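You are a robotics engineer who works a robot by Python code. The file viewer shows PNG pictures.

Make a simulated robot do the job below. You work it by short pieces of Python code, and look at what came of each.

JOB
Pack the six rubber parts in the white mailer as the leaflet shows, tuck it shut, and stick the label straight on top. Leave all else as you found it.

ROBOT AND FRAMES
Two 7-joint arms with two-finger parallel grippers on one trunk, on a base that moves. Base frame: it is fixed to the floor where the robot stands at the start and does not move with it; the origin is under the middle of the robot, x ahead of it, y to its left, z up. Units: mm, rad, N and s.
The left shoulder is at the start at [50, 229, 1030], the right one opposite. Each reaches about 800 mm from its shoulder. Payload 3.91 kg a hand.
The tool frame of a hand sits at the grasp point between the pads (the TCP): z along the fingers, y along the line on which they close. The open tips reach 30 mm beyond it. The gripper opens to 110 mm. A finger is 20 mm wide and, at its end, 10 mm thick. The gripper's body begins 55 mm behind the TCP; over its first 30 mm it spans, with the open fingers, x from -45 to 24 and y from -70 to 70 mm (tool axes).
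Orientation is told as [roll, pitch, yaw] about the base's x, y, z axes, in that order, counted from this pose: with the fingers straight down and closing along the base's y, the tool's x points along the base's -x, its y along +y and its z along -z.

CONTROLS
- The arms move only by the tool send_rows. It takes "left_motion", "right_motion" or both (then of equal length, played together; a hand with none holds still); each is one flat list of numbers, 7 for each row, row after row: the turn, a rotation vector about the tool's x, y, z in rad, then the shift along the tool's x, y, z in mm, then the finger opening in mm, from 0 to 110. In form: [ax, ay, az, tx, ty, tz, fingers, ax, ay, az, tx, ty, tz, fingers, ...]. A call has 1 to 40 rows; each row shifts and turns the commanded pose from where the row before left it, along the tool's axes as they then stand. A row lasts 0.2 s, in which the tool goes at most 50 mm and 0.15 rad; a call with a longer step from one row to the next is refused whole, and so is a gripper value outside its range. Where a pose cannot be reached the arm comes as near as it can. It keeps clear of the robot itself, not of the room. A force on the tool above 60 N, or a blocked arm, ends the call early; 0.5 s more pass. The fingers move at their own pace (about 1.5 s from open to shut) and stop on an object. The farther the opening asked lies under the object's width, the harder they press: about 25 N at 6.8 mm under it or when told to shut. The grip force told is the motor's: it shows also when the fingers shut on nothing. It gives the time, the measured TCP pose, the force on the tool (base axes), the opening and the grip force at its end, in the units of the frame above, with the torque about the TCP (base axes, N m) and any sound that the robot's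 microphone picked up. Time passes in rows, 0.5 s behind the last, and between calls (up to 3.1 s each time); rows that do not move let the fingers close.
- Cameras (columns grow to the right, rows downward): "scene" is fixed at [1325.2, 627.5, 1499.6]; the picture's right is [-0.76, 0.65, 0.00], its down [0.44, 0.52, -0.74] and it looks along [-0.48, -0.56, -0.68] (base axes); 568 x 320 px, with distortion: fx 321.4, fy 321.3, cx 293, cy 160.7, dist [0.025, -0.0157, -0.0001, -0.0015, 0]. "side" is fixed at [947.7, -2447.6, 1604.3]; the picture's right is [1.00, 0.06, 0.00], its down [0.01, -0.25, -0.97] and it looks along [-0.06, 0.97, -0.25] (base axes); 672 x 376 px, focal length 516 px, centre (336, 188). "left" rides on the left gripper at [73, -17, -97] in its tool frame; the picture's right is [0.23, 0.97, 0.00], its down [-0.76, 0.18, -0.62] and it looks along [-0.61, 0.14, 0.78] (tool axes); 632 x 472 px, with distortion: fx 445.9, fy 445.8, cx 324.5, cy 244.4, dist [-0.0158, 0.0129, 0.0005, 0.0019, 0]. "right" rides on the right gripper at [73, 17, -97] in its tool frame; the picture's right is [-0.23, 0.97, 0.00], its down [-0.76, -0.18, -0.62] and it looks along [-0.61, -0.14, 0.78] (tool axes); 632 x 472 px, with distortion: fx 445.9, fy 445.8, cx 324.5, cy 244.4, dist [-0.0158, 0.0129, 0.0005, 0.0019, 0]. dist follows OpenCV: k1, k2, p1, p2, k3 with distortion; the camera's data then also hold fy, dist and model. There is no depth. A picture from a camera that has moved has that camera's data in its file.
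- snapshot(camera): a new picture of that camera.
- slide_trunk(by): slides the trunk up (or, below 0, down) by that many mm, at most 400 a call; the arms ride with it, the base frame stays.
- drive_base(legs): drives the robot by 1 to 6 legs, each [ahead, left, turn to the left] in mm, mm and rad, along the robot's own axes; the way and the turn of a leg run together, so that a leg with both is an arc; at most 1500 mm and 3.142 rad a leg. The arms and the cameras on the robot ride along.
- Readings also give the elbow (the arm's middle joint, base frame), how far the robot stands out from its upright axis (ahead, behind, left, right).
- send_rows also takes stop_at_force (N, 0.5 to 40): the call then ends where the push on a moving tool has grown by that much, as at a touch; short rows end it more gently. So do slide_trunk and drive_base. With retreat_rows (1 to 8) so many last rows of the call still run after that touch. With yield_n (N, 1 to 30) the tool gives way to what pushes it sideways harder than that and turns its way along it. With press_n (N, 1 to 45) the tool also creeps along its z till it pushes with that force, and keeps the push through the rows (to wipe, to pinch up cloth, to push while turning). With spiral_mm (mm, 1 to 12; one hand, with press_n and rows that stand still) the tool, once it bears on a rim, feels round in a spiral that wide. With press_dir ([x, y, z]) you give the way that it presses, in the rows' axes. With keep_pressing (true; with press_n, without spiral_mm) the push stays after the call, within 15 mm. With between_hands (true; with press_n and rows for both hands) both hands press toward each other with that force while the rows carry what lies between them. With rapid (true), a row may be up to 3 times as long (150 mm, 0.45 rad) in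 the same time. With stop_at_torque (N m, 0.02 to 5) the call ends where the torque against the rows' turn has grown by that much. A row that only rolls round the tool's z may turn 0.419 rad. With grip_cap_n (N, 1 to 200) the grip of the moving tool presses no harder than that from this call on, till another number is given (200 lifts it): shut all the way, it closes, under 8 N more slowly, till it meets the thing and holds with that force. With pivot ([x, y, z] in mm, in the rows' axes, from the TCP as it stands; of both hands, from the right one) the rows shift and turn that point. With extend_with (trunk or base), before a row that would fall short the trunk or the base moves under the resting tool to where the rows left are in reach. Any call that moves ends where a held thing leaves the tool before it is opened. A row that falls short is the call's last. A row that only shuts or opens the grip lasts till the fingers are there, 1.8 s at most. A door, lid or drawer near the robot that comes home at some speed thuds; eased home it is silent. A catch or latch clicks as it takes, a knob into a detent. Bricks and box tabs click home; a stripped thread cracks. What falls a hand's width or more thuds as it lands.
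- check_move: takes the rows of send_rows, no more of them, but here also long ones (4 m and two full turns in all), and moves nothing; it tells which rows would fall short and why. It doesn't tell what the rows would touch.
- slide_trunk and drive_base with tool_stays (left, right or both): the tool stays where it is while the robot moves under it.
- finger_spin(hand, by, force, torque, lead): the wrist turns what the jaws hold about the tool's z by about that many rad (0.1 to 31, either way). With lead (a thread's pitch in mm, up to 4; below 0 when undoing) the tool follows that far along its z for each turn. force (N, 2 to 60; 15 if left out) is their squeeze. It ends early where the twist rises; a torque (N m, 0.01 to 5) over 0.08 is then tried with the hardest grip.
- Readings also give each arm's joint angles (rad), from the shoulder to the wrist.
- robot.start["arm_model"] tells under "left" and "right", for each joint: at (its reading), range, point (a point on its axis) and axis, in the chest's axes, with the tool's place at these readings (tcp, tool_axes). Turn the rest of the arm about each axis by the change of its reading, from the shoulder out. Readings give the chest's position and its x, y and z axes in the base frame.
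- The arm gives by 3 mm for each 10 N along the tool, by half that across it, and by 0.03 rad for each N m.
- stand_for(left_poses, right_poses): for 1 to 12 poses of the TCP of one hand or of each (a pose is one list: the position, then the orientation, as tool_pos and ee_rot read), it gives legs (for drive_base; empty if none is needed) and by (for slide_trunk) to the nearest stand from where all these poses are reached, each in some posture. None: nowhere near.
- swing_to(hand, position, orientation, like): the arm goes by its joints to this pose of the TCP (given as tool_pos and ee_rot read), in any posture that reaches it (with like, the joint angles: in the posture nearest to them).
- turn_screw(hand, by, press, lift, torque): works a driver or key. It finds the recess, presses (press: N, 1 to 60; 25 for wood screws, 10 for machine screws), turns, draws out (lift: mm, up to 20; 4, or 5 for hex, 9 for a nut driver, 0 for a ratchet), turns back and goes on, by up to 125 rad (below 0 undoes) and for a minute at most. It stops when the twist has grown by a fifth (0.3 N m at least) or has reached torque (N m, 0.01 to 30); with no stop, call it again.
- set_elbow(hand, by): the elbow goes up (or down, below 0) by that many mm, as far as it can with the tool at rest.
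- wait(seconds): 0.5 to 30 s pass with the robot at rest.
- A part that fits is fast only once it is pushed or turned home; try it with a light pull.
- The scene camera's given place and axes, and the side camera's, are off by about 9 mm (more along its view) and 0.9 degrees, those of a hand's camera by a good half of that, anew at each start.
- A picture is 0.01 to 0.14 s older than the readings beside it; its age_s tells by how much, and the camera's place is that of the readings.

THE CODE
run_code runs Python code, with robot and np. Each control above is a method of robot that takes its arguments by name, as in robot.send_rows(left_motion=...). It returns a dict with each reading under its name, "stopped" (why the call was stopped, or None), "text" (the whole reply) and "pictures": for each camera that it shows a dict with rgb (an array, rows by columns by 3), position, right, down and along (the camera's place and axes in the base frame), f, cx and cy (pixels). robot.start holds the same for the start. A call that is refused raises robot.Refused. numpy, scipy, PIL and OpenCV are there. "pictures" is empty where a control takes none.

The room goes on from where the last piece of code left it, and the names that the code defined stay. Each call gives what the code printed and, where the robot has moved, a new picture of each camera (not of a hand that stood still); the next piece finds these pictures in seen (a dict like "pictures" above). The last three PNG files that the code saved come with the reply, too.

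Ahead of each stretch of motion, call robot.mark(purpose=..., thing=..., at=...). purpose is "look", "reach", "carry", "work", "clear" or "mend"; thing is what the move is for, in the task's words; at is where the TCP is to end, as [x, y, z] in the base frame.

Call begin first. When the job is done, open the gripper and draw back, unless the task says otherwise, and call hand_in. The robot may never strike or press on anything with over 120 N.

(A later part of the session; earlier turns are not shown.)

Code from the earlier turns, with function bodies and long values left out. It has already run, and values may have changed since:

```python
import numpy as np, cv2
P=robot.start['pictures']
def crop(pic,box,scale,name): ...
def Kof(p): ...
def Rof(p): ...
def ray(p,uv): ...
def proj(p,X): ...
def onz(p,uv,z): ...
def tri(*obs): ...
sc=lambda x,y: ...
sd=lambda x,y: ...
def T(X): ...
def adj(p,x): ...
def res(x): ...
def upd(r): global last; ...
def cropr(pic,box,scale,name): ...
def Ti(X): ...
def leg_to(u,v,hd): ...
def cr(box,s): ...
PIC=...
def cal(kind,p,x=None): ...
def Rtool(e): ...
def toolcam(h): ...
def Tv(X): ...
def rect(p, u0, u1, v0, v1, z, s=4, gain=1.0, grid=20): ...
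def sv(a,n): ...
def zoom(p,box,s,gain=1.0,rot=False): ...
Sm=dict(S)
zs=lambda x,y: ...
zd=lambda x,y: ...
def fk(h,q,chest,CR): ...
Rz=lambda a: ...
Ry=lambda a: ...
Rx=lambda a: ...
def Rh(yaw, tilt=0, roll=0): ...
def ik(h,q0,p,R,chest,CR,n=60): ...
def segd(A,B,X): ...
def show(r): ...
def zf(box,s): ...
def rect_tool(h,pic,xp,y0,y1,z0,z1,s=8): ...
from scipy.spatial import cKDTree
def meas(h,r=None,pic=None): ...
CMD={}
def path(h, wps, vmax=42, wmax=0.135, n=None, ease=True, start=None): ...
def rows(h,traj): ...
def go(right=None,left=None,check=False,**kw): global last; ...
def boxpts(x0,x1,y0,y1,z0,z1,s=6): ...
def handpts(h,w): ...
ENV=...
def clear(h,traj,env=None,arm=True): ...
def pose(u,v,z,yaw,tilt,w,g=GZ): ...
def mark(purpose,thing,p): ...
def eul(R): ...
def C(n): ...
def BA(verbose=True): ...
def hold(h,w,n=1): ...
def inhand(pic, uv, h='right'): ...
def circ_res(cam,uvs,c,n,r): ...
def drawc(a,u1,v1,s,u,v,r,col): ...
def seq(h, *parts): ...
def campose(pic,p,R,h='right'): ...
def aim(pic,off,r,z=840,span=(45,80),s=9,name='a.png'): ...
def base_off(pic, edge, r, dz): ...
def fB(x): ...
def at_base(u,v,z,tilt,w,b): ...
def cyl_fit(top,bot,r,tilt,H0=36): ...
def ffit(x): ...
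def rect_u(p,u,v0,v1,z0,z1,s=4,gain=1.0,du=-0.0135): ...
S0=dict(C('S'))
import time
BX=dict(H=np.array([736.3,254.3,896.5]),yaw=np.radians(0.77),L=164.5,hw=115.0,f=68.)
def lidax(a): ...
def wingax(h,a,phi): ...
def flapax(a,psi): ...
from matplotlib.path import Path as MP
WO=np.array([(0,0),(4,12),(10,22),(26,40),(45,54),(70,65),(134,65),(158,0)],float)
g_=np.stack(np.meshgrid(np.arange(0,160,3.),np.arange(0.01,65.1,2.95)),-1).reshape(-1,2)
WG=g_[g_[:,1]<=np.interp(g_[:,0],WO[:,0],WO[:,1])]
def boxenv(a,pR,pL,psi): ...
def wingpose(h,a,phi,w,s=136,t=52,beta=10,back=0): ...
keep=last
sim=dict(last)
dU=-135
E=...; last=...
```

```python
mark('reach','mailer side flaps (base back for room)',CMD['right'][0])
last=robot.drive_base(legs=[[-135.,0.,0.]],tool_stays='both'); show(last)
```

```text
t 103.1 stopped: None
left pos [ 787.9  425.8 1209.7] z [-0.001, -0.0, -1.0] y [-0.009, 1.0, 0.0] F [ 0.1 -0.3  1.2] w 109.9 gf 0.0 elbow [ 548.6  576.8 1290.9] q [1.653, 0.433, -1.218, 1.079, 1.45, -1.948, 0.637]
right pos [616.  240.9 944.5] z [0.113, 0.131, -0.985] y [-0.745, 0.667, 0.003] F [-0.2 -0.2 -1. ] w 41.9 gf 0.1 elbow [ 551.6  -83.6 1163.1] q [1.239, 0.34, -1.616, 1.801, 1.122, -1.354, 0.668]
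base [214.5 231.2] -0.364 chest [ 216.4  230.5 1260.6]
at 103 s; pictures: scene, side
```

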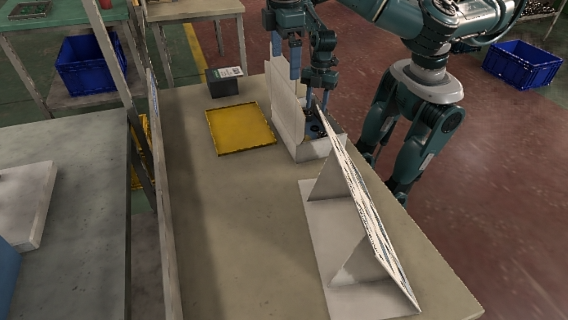

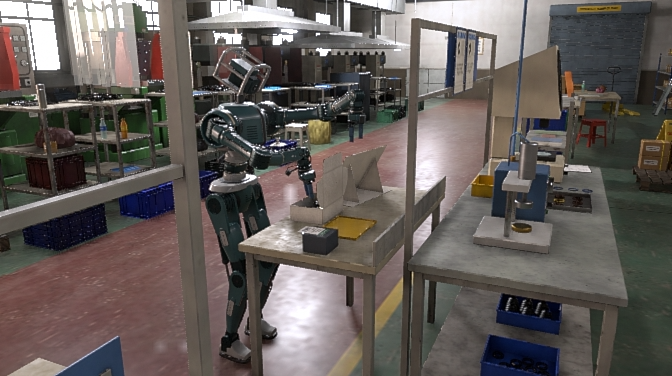

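```python
for h in('left','right'):
    pic=robot.snapshot(camera=h)['pictures'][h]; p,R=meas(h,last,pic); print(h,p-CMD[h][0]); CMD[h][0]=p; CMD[h][1]=R
WP=dict(s=147,t=50,beta=6)
E=boxenv(90,0,0,0)
tR=path('right',[pose(640,160,1005,62,9,41),pose(700,85,1065,82,7,40),wingpose('right',90,0,40,back=48,**WP)])
tL=path('left',[(np.array([755,432,1160.]),Rh(-55,4),60),wingpose('left',90,0,40,back=48,**WP)])
N=max(len(tR),len(tL))
tR=path('right',[pose(640,160,1005,62,9,41),pose(700,85,1065,82,7,40),wingpose('right',90,0,40,back=48,**WP)],n=N)
clear('right',tR,E); clear('left',tL,E); r=go(right=tR,left=tL,check=True)
if 'fall short' not in r['text']:
    mark('reach','mailer side flaps',tR[-1][0]); r=go(right=tR,left=tL)
```

```text
left [-0.6  0.1 -0.7]
right [0.5 0.9 0. ]
clearances<40: {('fing', 'walls'): (24.9, 0), ('body', 'flap'): (34.2, 13), ('fing', 'wingr'): (20.8, 10)} ikerr 0.0001 q [1.53, 0.61, -1.45, 1.5, 1.6, -1.58, -0.69] elbow [ 536.2 -156.  1252.6]
clearances<40: {('fing', 'flap'): (32.0, 6), ('fing', 'leaflet'): (26.4, 13), ('fing', 'wingl'): (30.2, 13), ('body', 'flap'): (34.2, 13)} ikerr 0.0001 q [1.39, 0.67, -1.24, 1.52, 1.49, -1.7, -0.75] elbow [ 513.8  640.5 1221.5]
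14 rows; every row is in reach
right 14 rows; error [ 1.  -1.   0.9] mrad [ 2.3  0.  -4.2]
left 14 rows; error [ 0.1 -0.8 -0. ] mrad [ 4.8 -4.9  4.9]
t 106.6 stopped: None
left pos [ 734.1  423.5 1091.2] z [0.007, -0.1, -0.995] y [1.0, 0.018, 0.005] F [-0.3  0.2  0. ] w 40.0 gf 0.1 elbow [ 510.9  643.8 1238.8] q [1.487, 0.689, -1.374, 1.515, 1.564, -1.632, -0.742]
right pos [ 739.5   83.3 1092.1] z [-0.001, 0.107, -0.994] y [-1.0, -0.009, 0.0] F [ 0.1 -0.8 -0.1] w 40.7 gf 0.0 elbow [ 534.7 -155.7 1247.8] q [1.531, 0.606, -1.438, 1.489, 1.597, -1.593, -0.686]
base [214.6 231.3] -0.364 chest [ 215.7  230.5 1257.1]
  > left joints allow a turn about the tool's z of: [2.094, -3.665]
  > right joints allow a turn about the tool's z of: [3.665, -2.269]
at 107 s; pictures: scene, right, left, side
```

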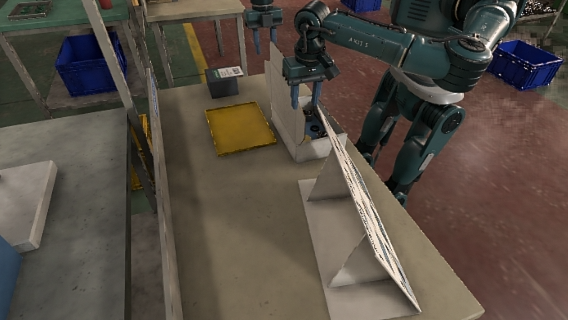

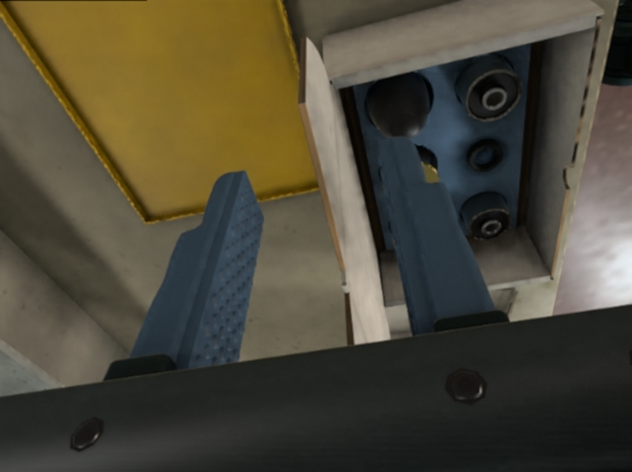

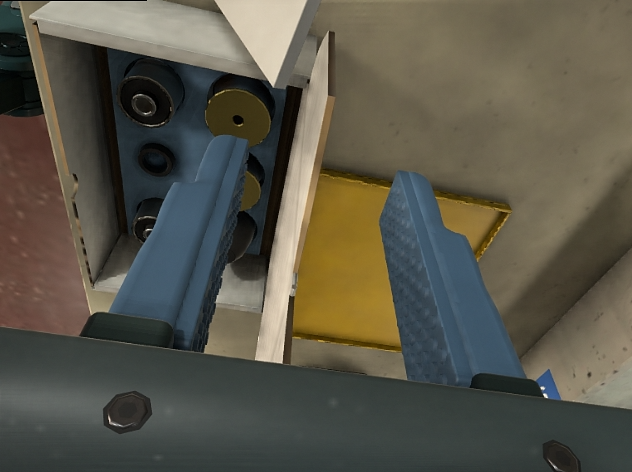

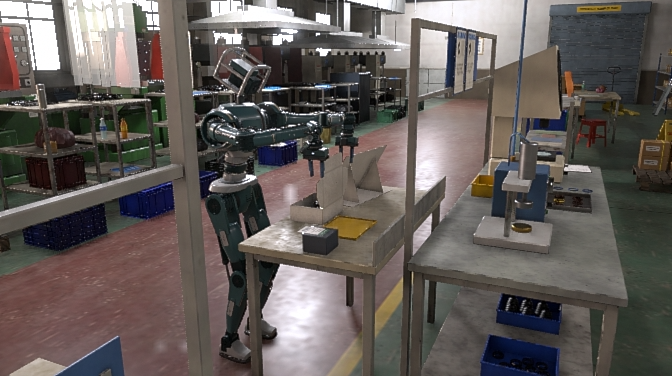

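```python
V33=dict(seen); PIC['R33']=('right',V33['right']); PIC['L33']=('left',V33['left'])
def boxlines(a,pR,pL,psi):
    es,ev,et=lidax(a); H=BX['H']; hw=BX['hw']; L_=BX['L']; Ls=[[H-hw*ev,H-hw*ev+L_*es,H+hw*ev+L_*es,H+hw*ev,H-hw*ev]]
    for h,ph in(('right',pR),('left',pL)):
        o,es_,ew=wingax(h,a,ph); Ls.append([o+s*es_+t*ew for s,t in WO])
    o,ef,ev,en=flapax(a,psi); Ls.append([o+d*ef+v*ev for d,v in((0,-110),(55,-110),(68,-97),(68,97),(55,110),(0,110))])
    Rb=Rz(BX['yaw'])
    for u0,v0 in((-164.5,118),(-167.5,126.5)): Ls.append([H+Rb@[u,v,0.5] for u,v in((0,-v0),(u0,-v0),(u0,v0),(0,v0))])
    return Ls
def overlay(cam,lines,box=None,s=2,gain=1.3):
    box=box or (0,0,cam['rgb'].shape[1],cam['rgb'].shape[0]); a=zoom(cam,box,s,gain).copy()
    for ln in lines:
        X=np.vstack([np.linspace(ln[i],ln[i+1],12) for i in range(len(ln)-1)]); Xb=Tv(X)
        Xc=(Xb-cam['position'])@Rof(cam).T; ok=(Xc[:,2]>15)&(np.hypot(Xc[:,0],Xc[:,1])<1.3*Xc[:,2])
        uv=((proj(cam,Xb)+.5-box[:2])*s)
        for i in range(len(uv)-1):
            if ok[i] and ok[i+1]: cv2.line(a,tuple(uv[i].astype(int)),tuple(uv[i+1].astype(int)),(255,0,0),1)
    return a
sv(overlay(C('R33'),boxlines(90,0,0,0),(270,0,632,360),3.6),'a.png'); sv(overlay(C('L33'),boxlines(90,0,0,0),(0,0,360,370),3.6),'b.png')
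```

```text
at 107 s; pictures: a.png, b.png
```

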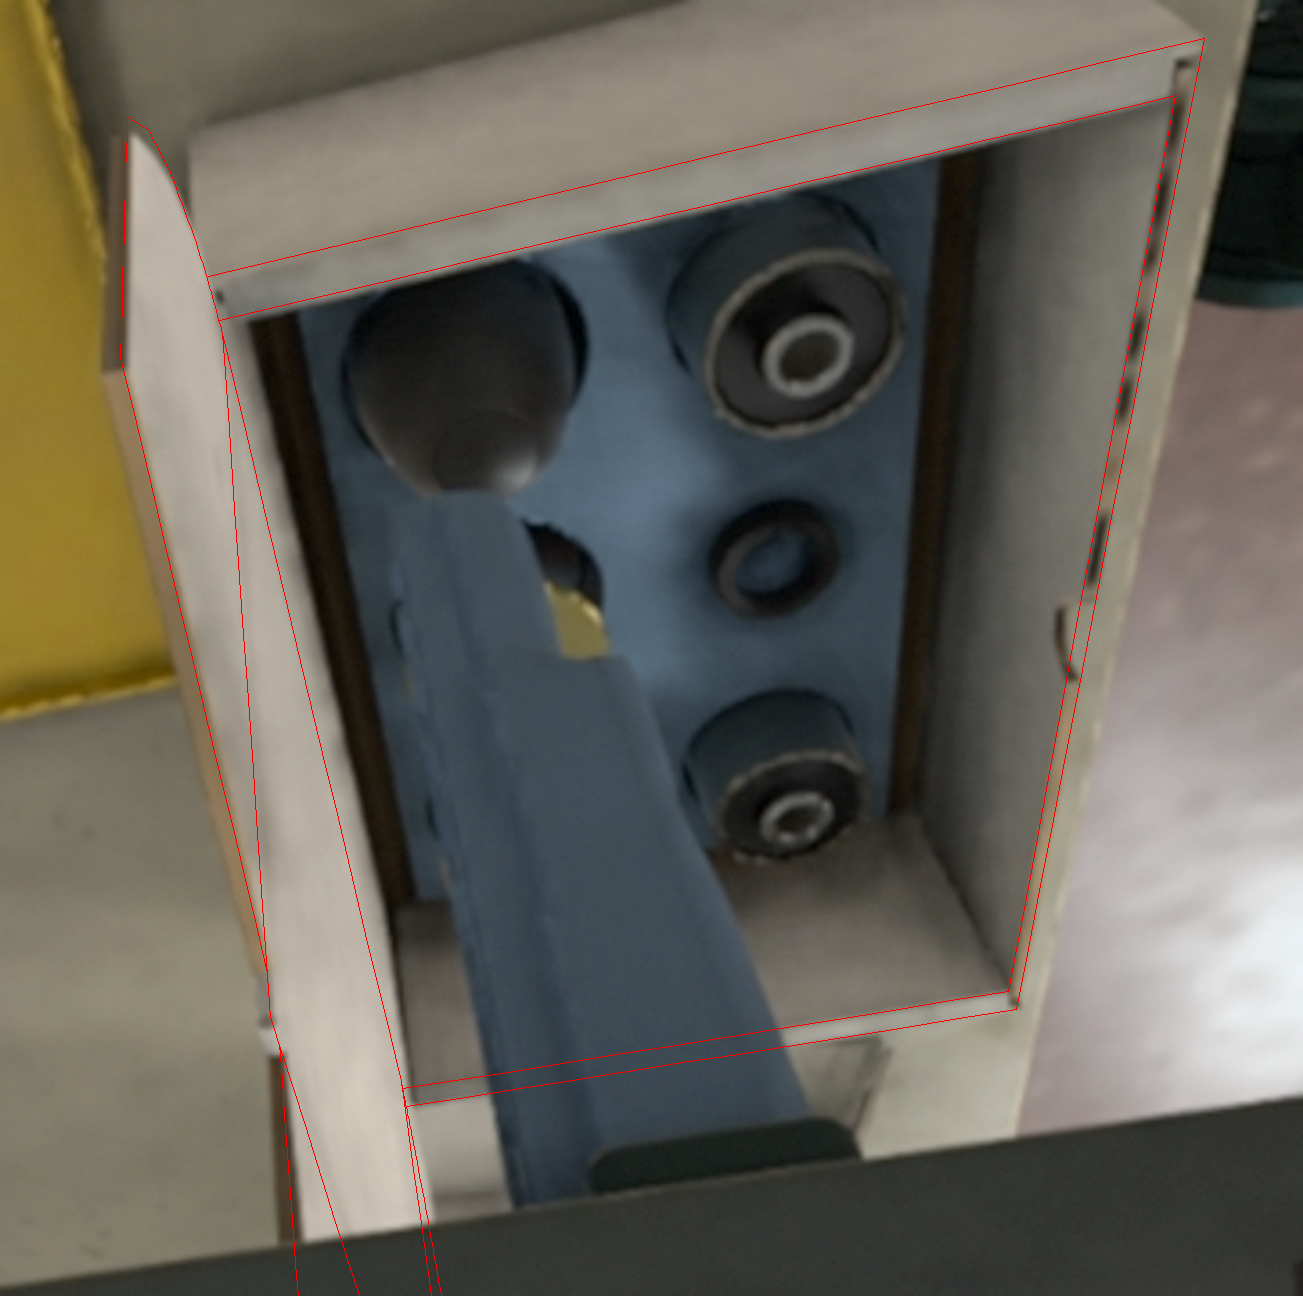

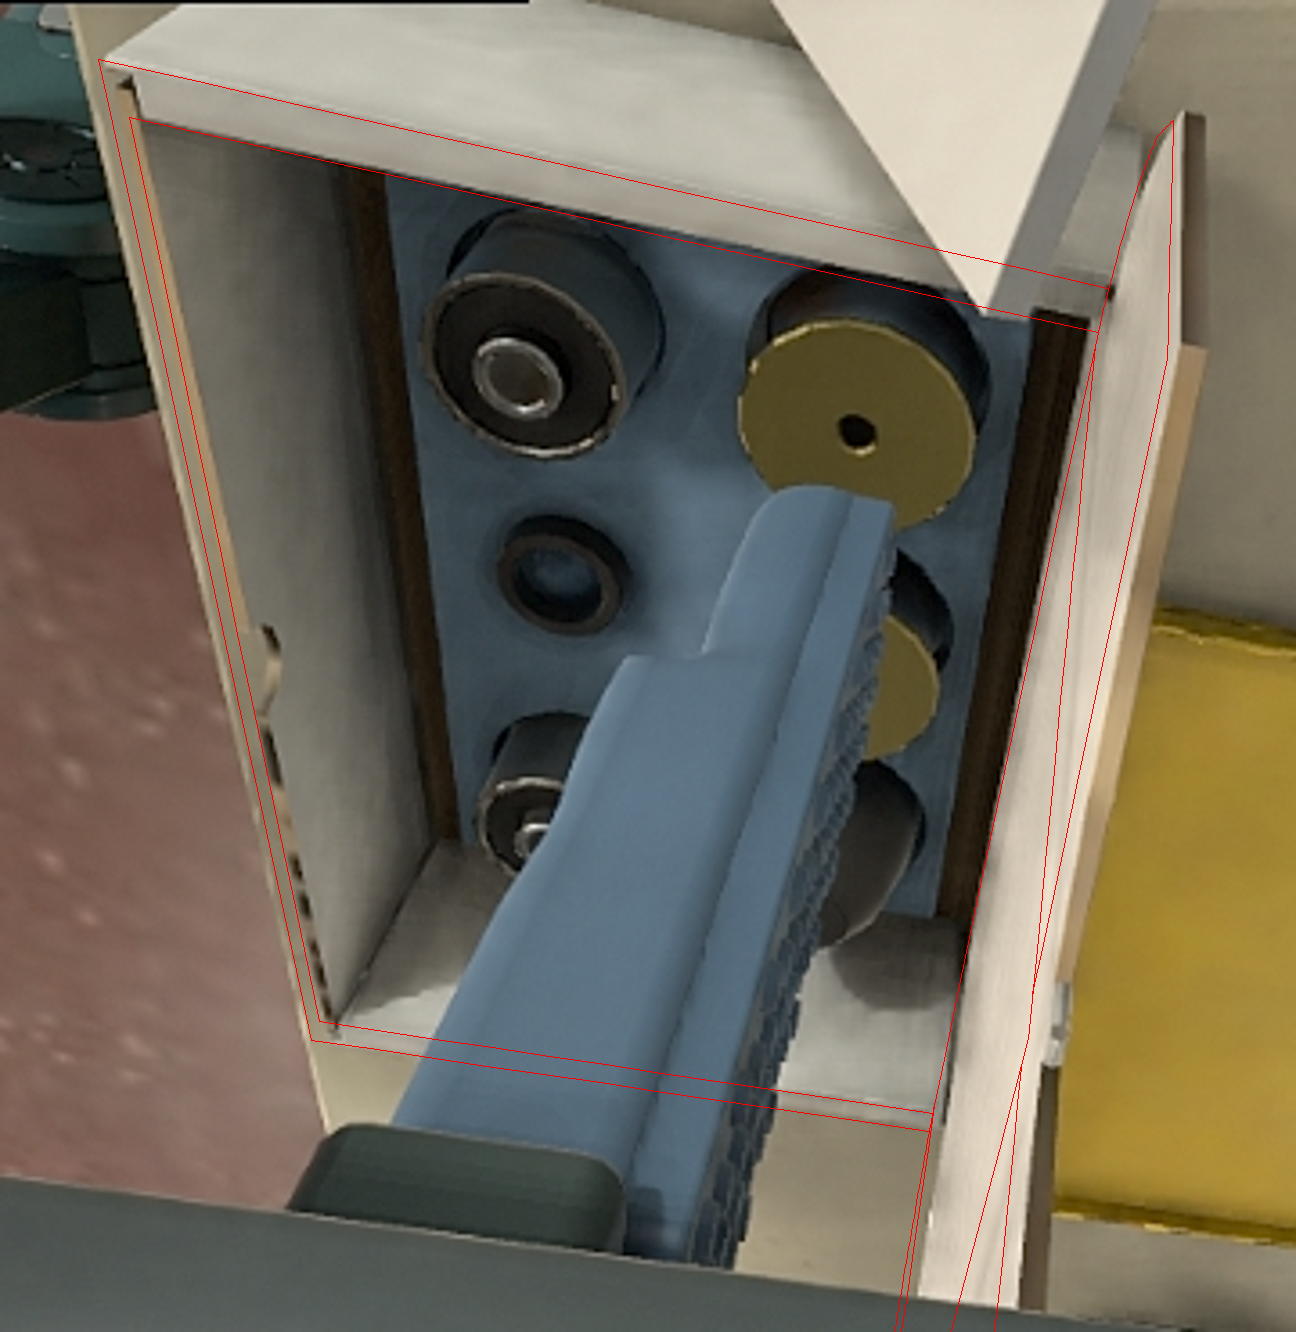

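```python
print(T(tri((C('L33'),(985/3.6-.5,316/3.6-.5)),(C('L2'),(88,277)),(C('D'),sd(625,190)))[0]))
BX['H']=np.array([738.3,254.3,896.5]); BX['yaw']=np.radians(0.55)
tj={h:seq(h,('p',[wingpose(h,90,0,20,**WP)],dict(vmax=22)),('g',0)) for h in('right','left')}
E=boxenv(90,0,0,0)
for h in tj: clear(h,tj[h],E)
mark('reach','mailer side flaps',tj['right'][-1][0]); r=go(**tj,grip_cap_n=12)
```

```text
[ 715.7  457.9 1082.1]
clearances<40: {('fing', 'wingr'): (0.1, 5), ('body', 'flap'): (16.5, 4), ('fing', 'lid'): (36.9, 5)} ikerr 0.0001 q [1.46, 0.59, -1.48, 1.48, 1.54, -1.51, -0.69] elbow [ 536.5 -151.8 1228.2]
clearances<40: {('fing', 'wingl'): (0.1, 5), ('fing', 'leaflet'): (26.1, 2), ('body', 'flap'): (16.5, 4), ('body', 'leaflet'): (15.3, 4), ('fing', 'lid'): (36.9, 5), ('cam', 'leaflet'): (28.1, 4)} ikerr 0.0001 q [1.41, 0.67, -1.41, 1.5, 1.51, -1.55, -0.76] elbow [ 513.5  640.4 1219.6]
right 6 rows; error [-0.4 -0.8  1.3] mrad [-0.7 -0.  -5.4]
left 6 rows; error [-0.1 -1.   1.1] mrad [ 2.7 -3.  -1.5]
t 109.5 stopped: None
left pos [ 736.6  418.3 1044.6] z [0.004, -0.102, -0.995] y [1.0, 0.008, 0.003] F [-1.   0.1 -0.2] w 2.6 gf 12.9 elbow [ 510.4  638.6 1221.6] q [1.414, 0.677, -1.421, 1.499, 1.513, -1.538, -0.763]
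right pos [ 739.4   88.5 1044.8] z [-0.0, 0.104, -0.995] y [-1.0, -0.004, 0.0] F [ 1.7 -1.3 -0.1] w 2.5 gf 13.2 elbow [ 534.8 -151.2 1229.9] q [1.447, 0.592, -1.466, 1.48, 1.532, -1.515, -0.684]
base [214.6 231.3] -0.364 chest [ 214.3  229.8 1260.2]
  > left joints allow a turn about the tool's z of: [2.094, -3.665]
  > right joints allow a turn about the tool's z of: [3.665, -2.269]
at 110 s; pictures: scene, right, left, side
```

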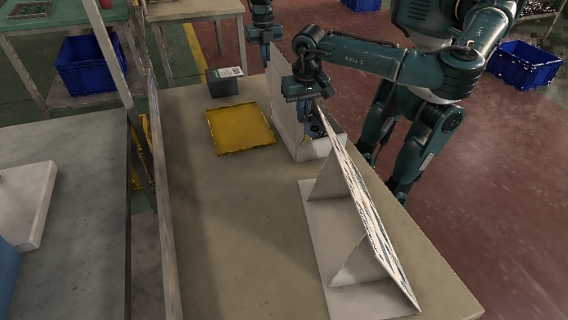

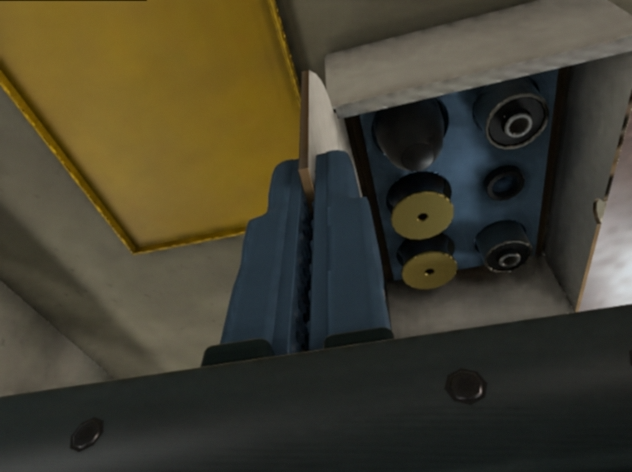

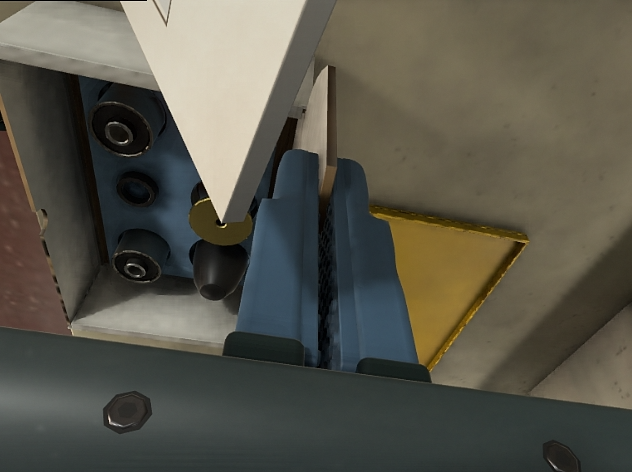

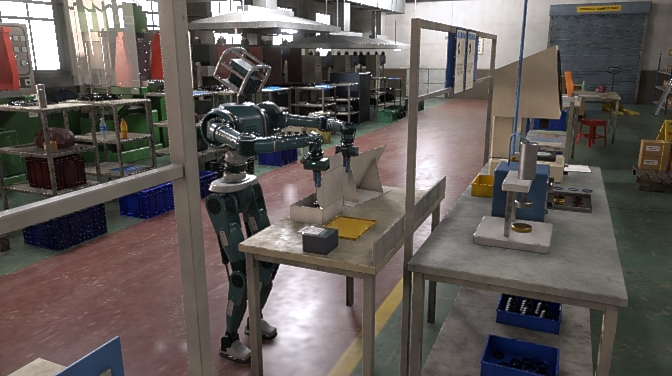

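```python
def ease(n):
    t=np.arange(1,n+1)/n; f=min(0.5,2/n); vv=1/(1-f); return np.where(t<f,vv*t*t/(2*f),np.where(t>1-f,1-vv*(1-t)**2/(2*f),vv*(t-f/2)))
def wingarc(h,a0,p0,a1,p1,n,w=0,**k): return [wingpose(h,a0+(a1-a0)*x,p0+(p1-p0)*x,w,**{**WP,**k}) for x in ease(n)]
tj={h:wingarc(h,90,0,90,105,16) for h in('right','left')}
r=go(**tj,check=True)
if 'fall short' not in r['text']:
    mark('work','mailer side flaps, fold in',tj['right'][-1][0]); r=go(**tj,stop_at_force=15)
    for h in tj: print(h,'torque',np.round(T(r[h+'_wrist_torque']),3).tolist())
```

```text
16 rows; every row is in reach
right 16 rows; error [ 0.1 -0.2  1.4] mrad [-1.2  3.1  1. ]
left 16 rows; error [ 0.7 -0.2  1.1] mrad [ 4.2 -0.2 -7. ]
t 113.9 stopped: None
left pos [ 689.8  355.7 1044.6] z [0.101, 0.031, -0.994] y [-0.261, 0.965, 0.004] F [-1.8 -1.9  0.6] w 2.7 gf 12.8 elbow [ 525.4  613.1 1211.6] q [1.382, 0.576, -1.41, 1.749, 1.319, -1.641, 1.401]
right pos [ 691.1  151.6 1044.9] z [0.098, -0.027, -0.995] y [0.249, 0.969, -0.002] F [-0.5  3.   0. ] w 2.3 gf 13.4 elbow [ 551.3 -120.6 1222.5] q [1.44, 0.471, -1.482, 1.698, 1.356, -1.607, 1.475]
base [214.6 231.3] -0.364 chest [ 216.4  229.5 1258.1]
  > left joints allow a turn about the tool's z of: [4.363, -1.571]
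  > right joints allow a turn about the tool's z of: [1.571, -4.363]
right torque [0.091, 0.153, 0.23]
left torque [0.022, -0.002, -0.19]
at 114 s; pictures: scene, right, left, side
```

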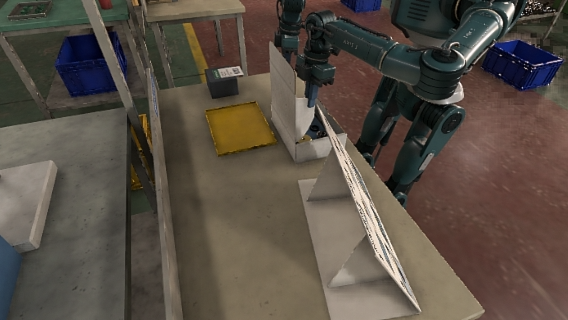

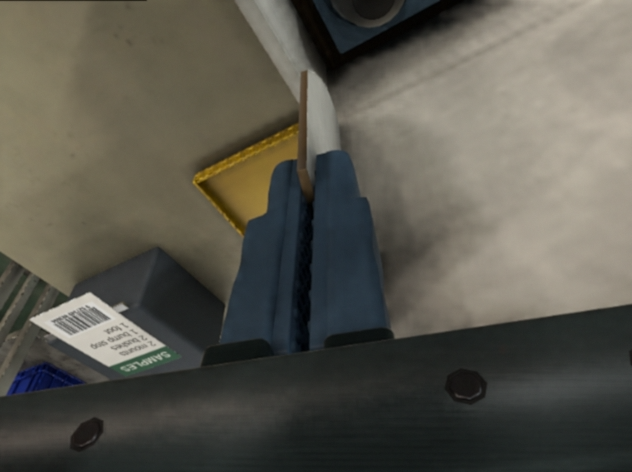

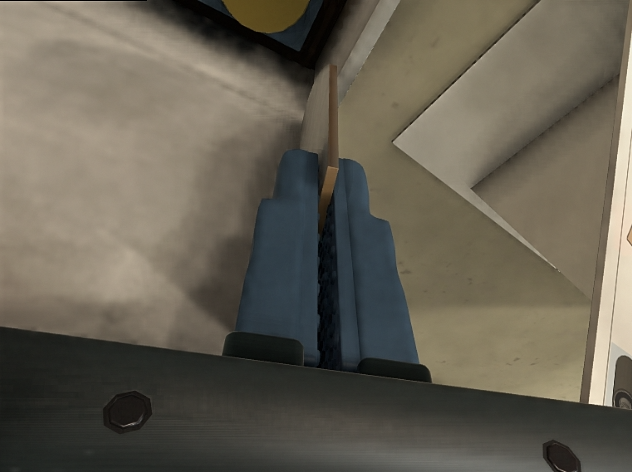

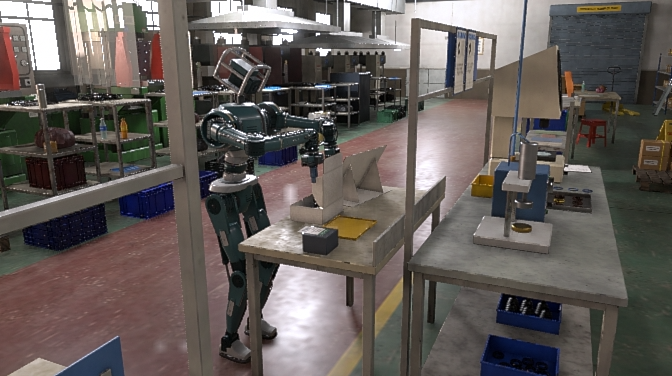

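```python
V34=dict(seen)
mark('work','mailer right side flap, let it spring back',CMD['right'][0]); r=go(right=hold('right',80,1))
pic=robot.snapshot(camera='right')['pictures']['right']; V35=pic; cc=campose(pic,CMD['right'][0],meas('right')[1])
def wingline(h,a,ph):
    o,es_,ew=wingax(h,a,ph); return [o+s*es_+t*ew for s,t in WO]
sv(overlay(cc,[wingline('right',90,p_) for p_ in(60,70,80,90,100)],(130,20,480,330),3.5),'a.png'); print(np.round(T(r['right_wrist_torque']),3).tolist())
```

```text
right 1 rows; error [-0.5 -1.2  1.2] mrad [-4.4 -1.2 -2.2]
t 115.3 stopped: None
left pos [ 689.9  355.8 1044.6] z [0.101, 0.034, -0.994] y [-0.263, 0.965, 0.006] F [ 0.1 -0.2 -1. ] w 2.7 gf 13.6 elbow [ 525.4  613.1 1211.6] q [1.382, 0.576, -1.41, 1.749, 1.321, -1.641, 1.401]
right pos [ 690.5  150.6 1044.7] z [0.102, -0.031, -0.994] y [0.252, 0.968, -0.004] F [-0.2 -0.9  0.6] w 79.9 gf 0.8 elbow [ 551.3 -120.6 1222.5] q [1.44, 0.473, -1.482, 1.698, 1.353, -1.609, 1.477]
base [214.6 231.3] -0.364 chest [ 216.4  229.2 1258.1]
  > left_mean force: [-0.11, -0.76, -0.27]
  > right_mean force: [0.31, 0.1, -0.03]
  > right joints allow a turn about the tool's z of: [1.571, -4.363]
[-0.024, -0.02, 0.04]
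at 115 s; pictures: scene, right, side, a.png
```

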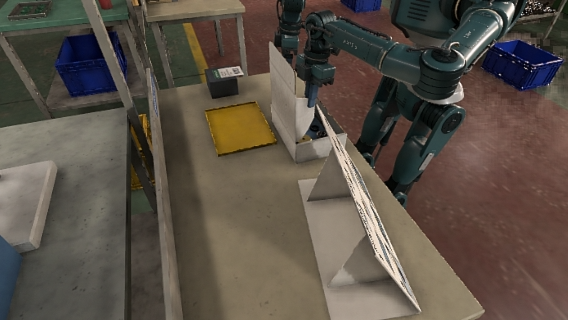

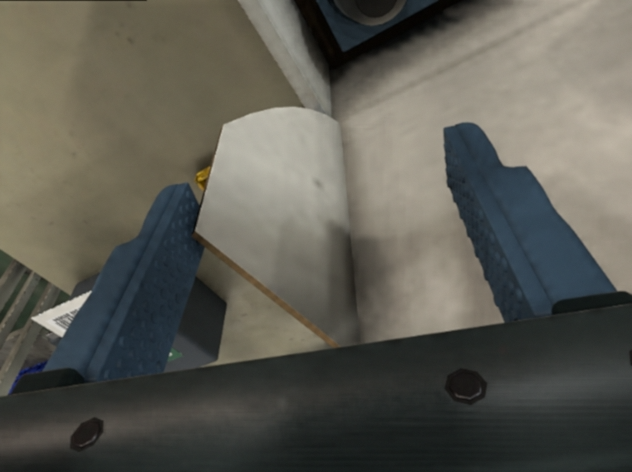

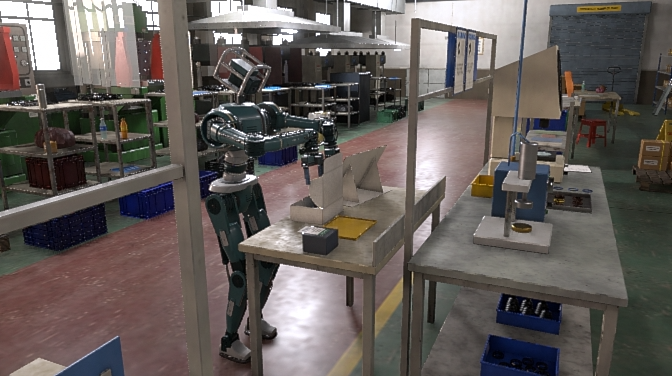

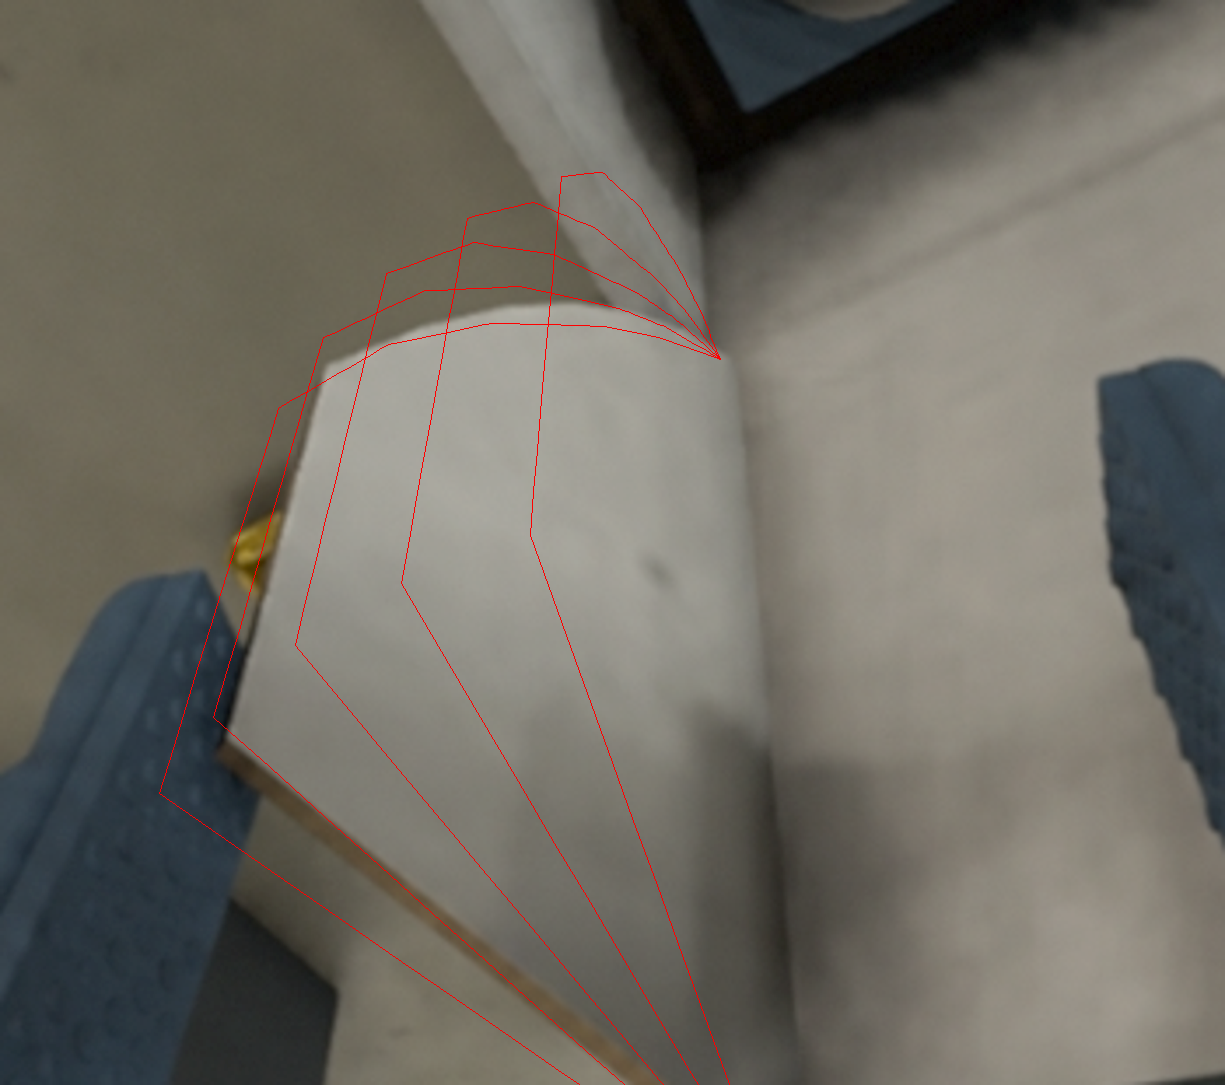

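```python
r=robot.wait(seconds=2); last=r; print(r['text'])
pic=robot.snapshot(camera='right')['pictures']['right']; sv(np.hstack([zoom(V35,(150,170,270,290),6,1.6),zoom(pic,(150,170,270,290),6,1.6)]),'a.png')
```

```text
time_s: 117.3
left_tool_pos: [771.9, 82.1, 1044.6]
left_ee_rot: [0.006, -0.106, -0.105]
left_contact_force: [0.1, -0.6, -0.1]
left_mean force: [-0.15, -0.9, -0.02]
left_wrist_torque: [-0.02, -0.03, -0.15]
left_gripper_width: 2.7
left_gripper_force: 14.0
left_joint angles: [1.382, 0.576, -1.41, 1.747, 1.321, -1.641, 1.401]
left_elbow: [711.5, 381.6, 1211.6]
right_tool_pos: [698.2, -109.3, 1044.7]
right_ee_rot: [-0.004, -0.107, -0.624]
right_contact_force: [-0.9, -0.1, 0.4]
right_mean force: [-0.17, -0.57, 0.24]
right_wrist_torque: [0.0, 0.04, 0.02]
right_gripper_width: 79.9
right_gripper_force: 0.1
right_joint angles: [1.44, 0.473, -1.482, 1.698, 1.353, -1.609, 1.477]
right_elbow: [470.4, -311.8, 1222.5]
trunk travel left (down, up): [-480.0, 23.0]
robot x, y, heading: [283.7, 138.0, -0.364]
stands out: [516.0, 295.0, 444.0, 412.0]
chest position: [284.6, 135.4, 1258.1]
chest axes: [[0.9361, -0.3519, 0.0], [0.3519, 0.9361, 0.0002], [0.0, -0.0002, 1.0]]
at 117 s; pictures: scene, side, a.png
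```

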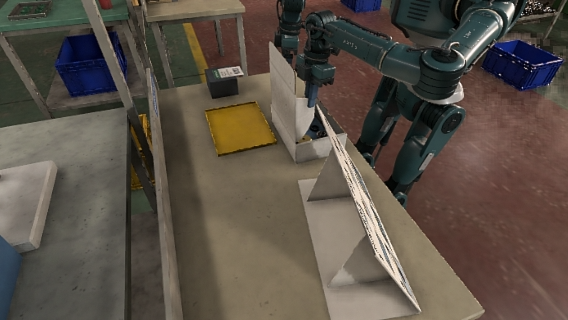

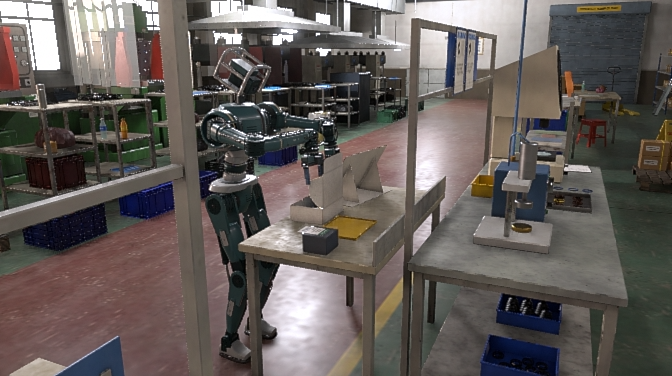

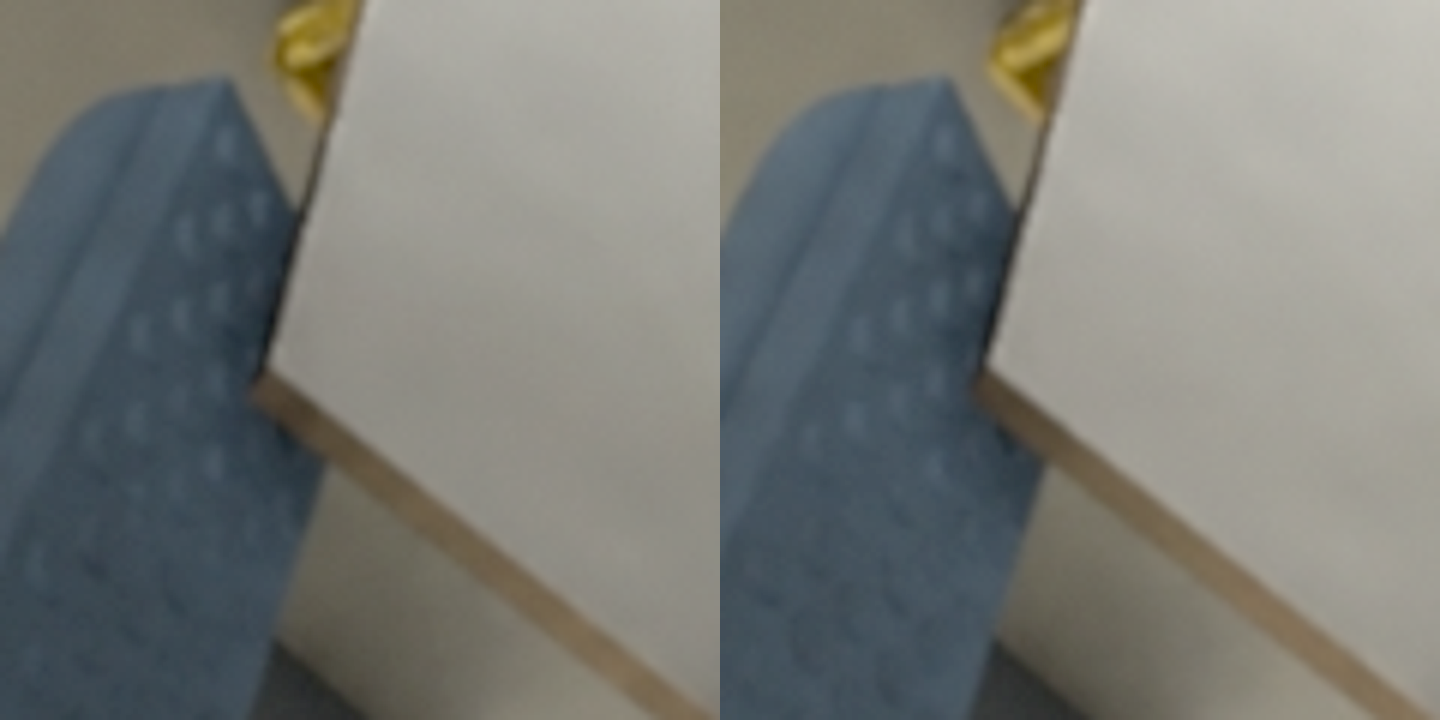

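```python
# table front edge
for uv in((170,54),(330,10)): pass
print([T(onz(C('R2'),uv,824)) for uv in((0,68),(150,27))], T(onz(C('R1'),(84,62),824)),T(onz(C('R1'),(480,110),824)))
TAB=boxpts(527,600,0,500,790,824,5)
def fullenv(a,pR,pL,psi):
    E=boxenv(a,pR,pL,psi); o,ef,ev,en=flapax(a,psi); X=E['flap']; d=(X-o)@ef; v=np.abs((X-o)@ev); E['flap']=X[(d-55)+(v-97)<=13.5]; E['table']=TAB; return E
for a,s,t,b in((40,143,68,35),(40,140,72,38),(41,140,72,42),(40,146,64,28)):
    ps=wingpose('left',a,92,3,s=s,t=t,beta=b); tip=ps[0]+30*ps[1][:,2]; o,es,ew=wingax('left',a,92)
    out=[]
    for psi in(40,60,70,80,90,100,108):
        tr=cKDTree(fullenv(a,92,92,psi)['flap']); out.append(round(min(tr.query(v@ps[1].T+ps[0])[0].min() for v in handpts('left',3).values()),1))
    print(a,s,t,b,'tip s,t',round((tip-o)@es),round((tip-o)@ew),'TCP',ps[0],'flap gap',out)
    tj=[wingpose('left',90+(a-90)*x,105-13*min(1,3*x),6,s=147+(s-147)*x,t=50+(t-50)*x,beta=6+(b-6)*x) for x in ease(16)]
    E=fullenv(a,92,92,0); clear('left',tj,{k:E[k] for k in('walls','table','leaflet')})
```

```text
[array([ 516. , -104.3,  824. ]), array([514.3,  72.4, 824. ])] [ 522.2 -224.6  824. ] [514.7 210.6 824. ]
40 143 68 35 tip s,t 118 51 TCP [584.  365.5 936.4] flap gap [np.float64(21.2), np.float64(19.3), np.float64(18.6), np.float64(9.6), np.float64(2.2), np.float64(1.6), np.float64(1.1)]
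clearances<40: {('fing', 'walls'): (25.5, 15), ('cam', 'table'): (39.3, 15)} ikerr 0.0001 q [0.89, 0.6, -2.13, 2.07, -0.83, -1.83, 2.03] elbow [ 461.   622.8 1082.8]
40 140 72 38 tip s,t 116 54 TCP [583.7 365.3 931.4] flap gap [np.float64(29.1), np.float64(21.6), np.float64(23.5), np.float64(15.9), np.float64(7.9), np.float64(2.0), np.float64(1.0)]
clearances<40: {('fing', 'walls'): (22.0, 15), ('cam', 'table'): (30.0, 15)} ikerr 0.0001 q [0.87, 0.58, -2.14, 2.02, -0.88, -1.85, 2.05] elbow [ 460.2  617.6 1077.2]
41 140 72 42 tip s,t 118 52 TCP [584.4 365.3 934. ] flap gap [np.float64(34.3), np.float64(25.1), np.float64(26.7), np.float64(17.7), np.float64(9.2), np.float64(2.1), np.float64(1.5)]
clearances<40: {('fing', 'walls'): (25.5, 15), ('body', 'walls'): (38.5, 15), ('cam', 'table'): (24.6, 15)} ikerr 0.0001 q [0.87, 0.57, -2.15, 1.99, -0.93, -1.87, 2.06] elbow [ 461.1  614.2 1075.2]
40 146 64 28 tip s,t 120 50 TCP [584.3 365.6 941.4] flap gap [np.float64(8.8), np.float64(10.7), np.float64(9.4), np.float64(2.5), np.float64(1.6), np.float64(1.0), np.float64(1.1)]
clearances<40: {('fing', 'walls'): (27.0, 15)} ikerr 0.0000 q [0.92, 0.64, -2.09, 2.16, -0.7, -1.77, 1.99] elbow [ 461.5  632.5 1092.9]
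at 117 s; pictures: none, as the robot has not moved
```

```python
A1=38; PH=96; LP=dict(s=140,t=72,beta=38)
xs=ease(5)
tR=[wingpose('right',90,105+(PH-105)*x,max(0,80-80*(i+1)/4),**WP) for i,x in enumerate(xs)]; tR+=[tR[-1]]
tL=[wingpose('left',90,105+(PH-105)*x,0,**WP) for x in xs]; tL+=[tL[-1]]
mark('work','mailer side flaps, hold square',tR[-1][0]); r=go(right=tR,left=tL,grip_cap_n=12)
xs=ease(16)
tR=[wingpose('right',90+(A1-90)*x,PH,0,**WP) for x in xs]
tL=[wingpose('left',90+(A1-90)*x,PH,6.5,**{k:WP[k]+(LP[k]-WP[k])*x for k in WP}) for x in xs]
tR=hold('right',0)+tR; tL=hold('left',6.5)+tL
E=fullenv(A1,PH,PH,0)
for h,t in(('right',tR),('left',tL)): clear(h,t,{k:E[k] for k in('walls','table','leaflet')})
r=go(right=tR,left=tL,check=True)
```

```text
right 6 rows; error [-0.3 -2.2  1.6] mrad [ 0.3  2.7 -0.9]
left 6 rows; error [-0.7  1.1  1.2] mrad [1.7 2.9 1.9]
t 119.0 stopped: None
left pos [ 686.8  364.7 1044.7] z [0.101, 0.014, -0.995] y [-0.116, 0.993, 0.002] F [ 0.5  1.4 -0.7] w 2.2 gf 12.7 elbow [ 522.3  624.2 1211.5] q [1.381, 0.614, -1.407, 1.775, 1.33, -1.621, 1.239]
right pos [ 689.3  141.9 1045.1] z [0.101, -0.01, -0.995] y [0.096, 0.995, 0.0] F [-0.4 -0.6  0.9] w 49.5 gf 0.1 elbow [ 545.7 -130.5 1220.8] q [1.436, 0.51, -1.478, 1.726, 1.36, -1.59, 1.311]
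base [214.6 231.3] -0.364 chest [ 216.5  229.5 1258.1]
  > left joints allow a turn about the tool's z of: [4.189, -1.745]
  > right joints allow a turn about the tool's z of: [1.745, -4.189]
clearances<40: {('fing', 'walls'): (24.7, 16)} ikerr 0.0000 q [1.13, 0.51, -2.04, 2.24, -0.11, -1.74, 2.07] elbow [ 519.8 -131.6 1131.9]
clearances<40: {('fing', 'walls'): (16.8, 16), ('body', 'walls'): (36.9, 16), ('cam', 'table'): (23.6, 16)} ikerr 0.0001 q [0.87, 0.52, -2.16, 1.96, -0.86, -1.93, 2.13] elbow [ 467.8  599.7 1070.4]
17 rows; every row is in reach
at 120 s; pictures: scene, right, left, side
```

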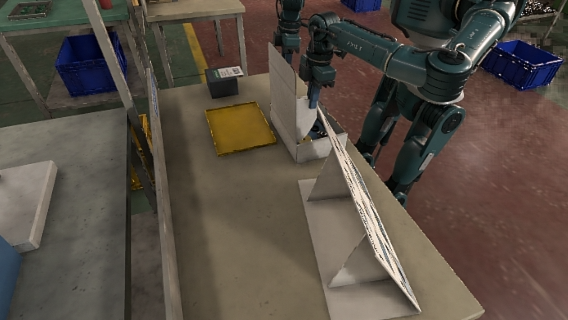

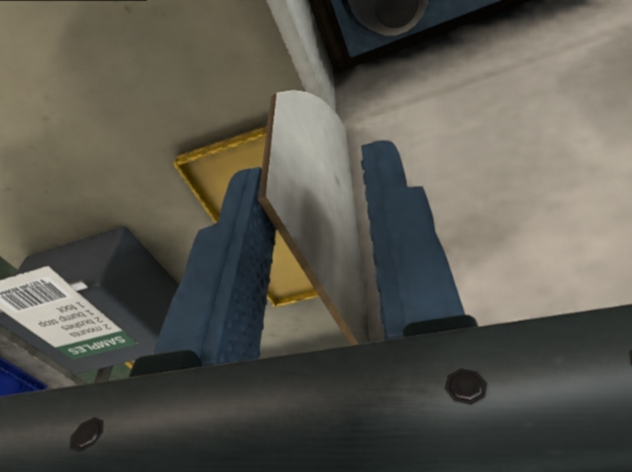

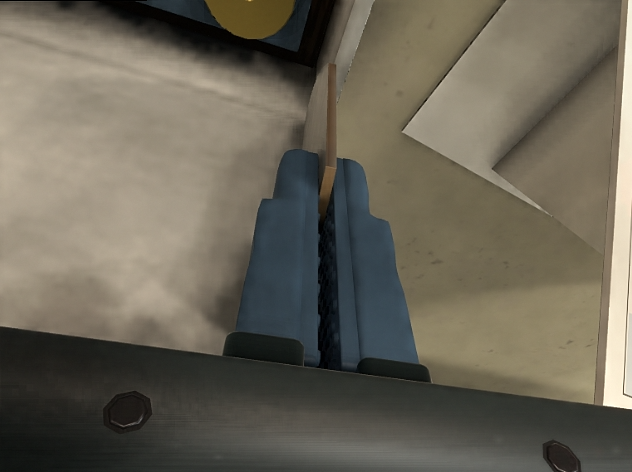

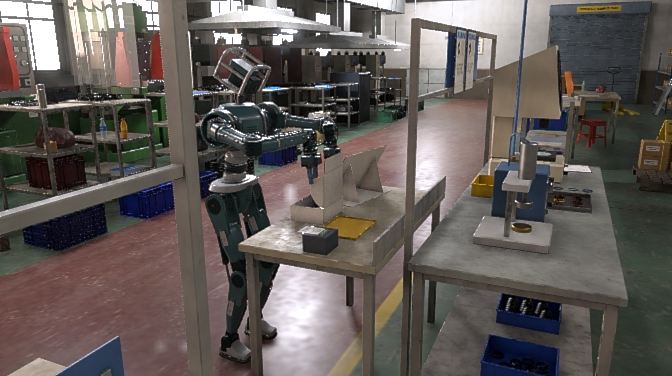

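```python
last=robot.wait(seconds=1.0); show(last)
if last['right_gripper_width']<3.5:
    mark('work','mailer lid, lower with the side flaps inside',tR[-1][0]); r=go(right=tR,left=tL,stop_at_force=14)
    for h in('right','left'): print(h,'torque',np.round(T(r[h+'_wrist_torque']),3).tolist())
```

```text
t 122.5 stopped: None
left pos [ 688.6  363.5 1044. ] z [0.106, 0.013, -0.994] y [-0.111, 0.994, 0.001] F [ 1.8 -1.9  0.7] w 2.2 gf 12.9 elbow [ 521.1  623.1 1210.6] q [1.381, 0.614, -1.408, 1.775, 1.326, -1.62, 1.236]
right pos [ 688.6  144.1 1044.3] z [0.103, -0.008, -0.995] y [0.088, 0.996, 0.001] F [-1.6  3.3  0.6] w 2.3 gf 13.8 elbow [ 545.8 -129.1 1222.6] q [1.436, 0.508, -1.477, 1.724, 1.36, -1.587, 1.302]
base [214.6 231.3] -0.364 chest [ 216.5  229.5 1258.1]
  > left_mean force: [1.09, -1.46, -0.23]
  > right_mean force: [0.26, 3.28, 0.2]
right 17 rows; error [-1.8 -1.7  2.8] mrad [-0.6 -5.8 -0.9]
left 17 rows; error [0.3 0.8 1.6] mrad [ 2.1 -5.   1.1]
t 129.9 stopped: None
left pos [583.2 361.1 927.9] z [0.997, 0.075, 0.002] y [-0.075, 0.994, -0.081] F [ 0.3  0.4 -0.8] w 7.1 gf 0.7 elbow [ 429.1  618.3 1050. ] q [0.702, 0.592, -1.963, 1.951, -1.002, -1.794, 2.028]
right pos [591.1 141.4 950.6] z [0.851, -0.004, -0.525] y [0.055, 0.995, 0.082] F [ 0.7 -2.8  1.7] w 2.2 gf 13.3 elbow [ 515.2 -131.6 1131.8] q [1.127, 0.515, -2.037, 2.243, -0.119, -1.742, 2.061]
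base [214.6 231.3] -0.364 chest [ 217.1  229.  1260.8]
  > left joints allow a turn about the tool's z of: [5.236, -1.047]
  > right joints allow a turn about the tool's z of: [1.92, -5.76]
right torque [0.033, -0.084, -0.02]
left torque [0.033, -0.03, 0.04]
at 130 s; pictures: scene, right, left, side
```

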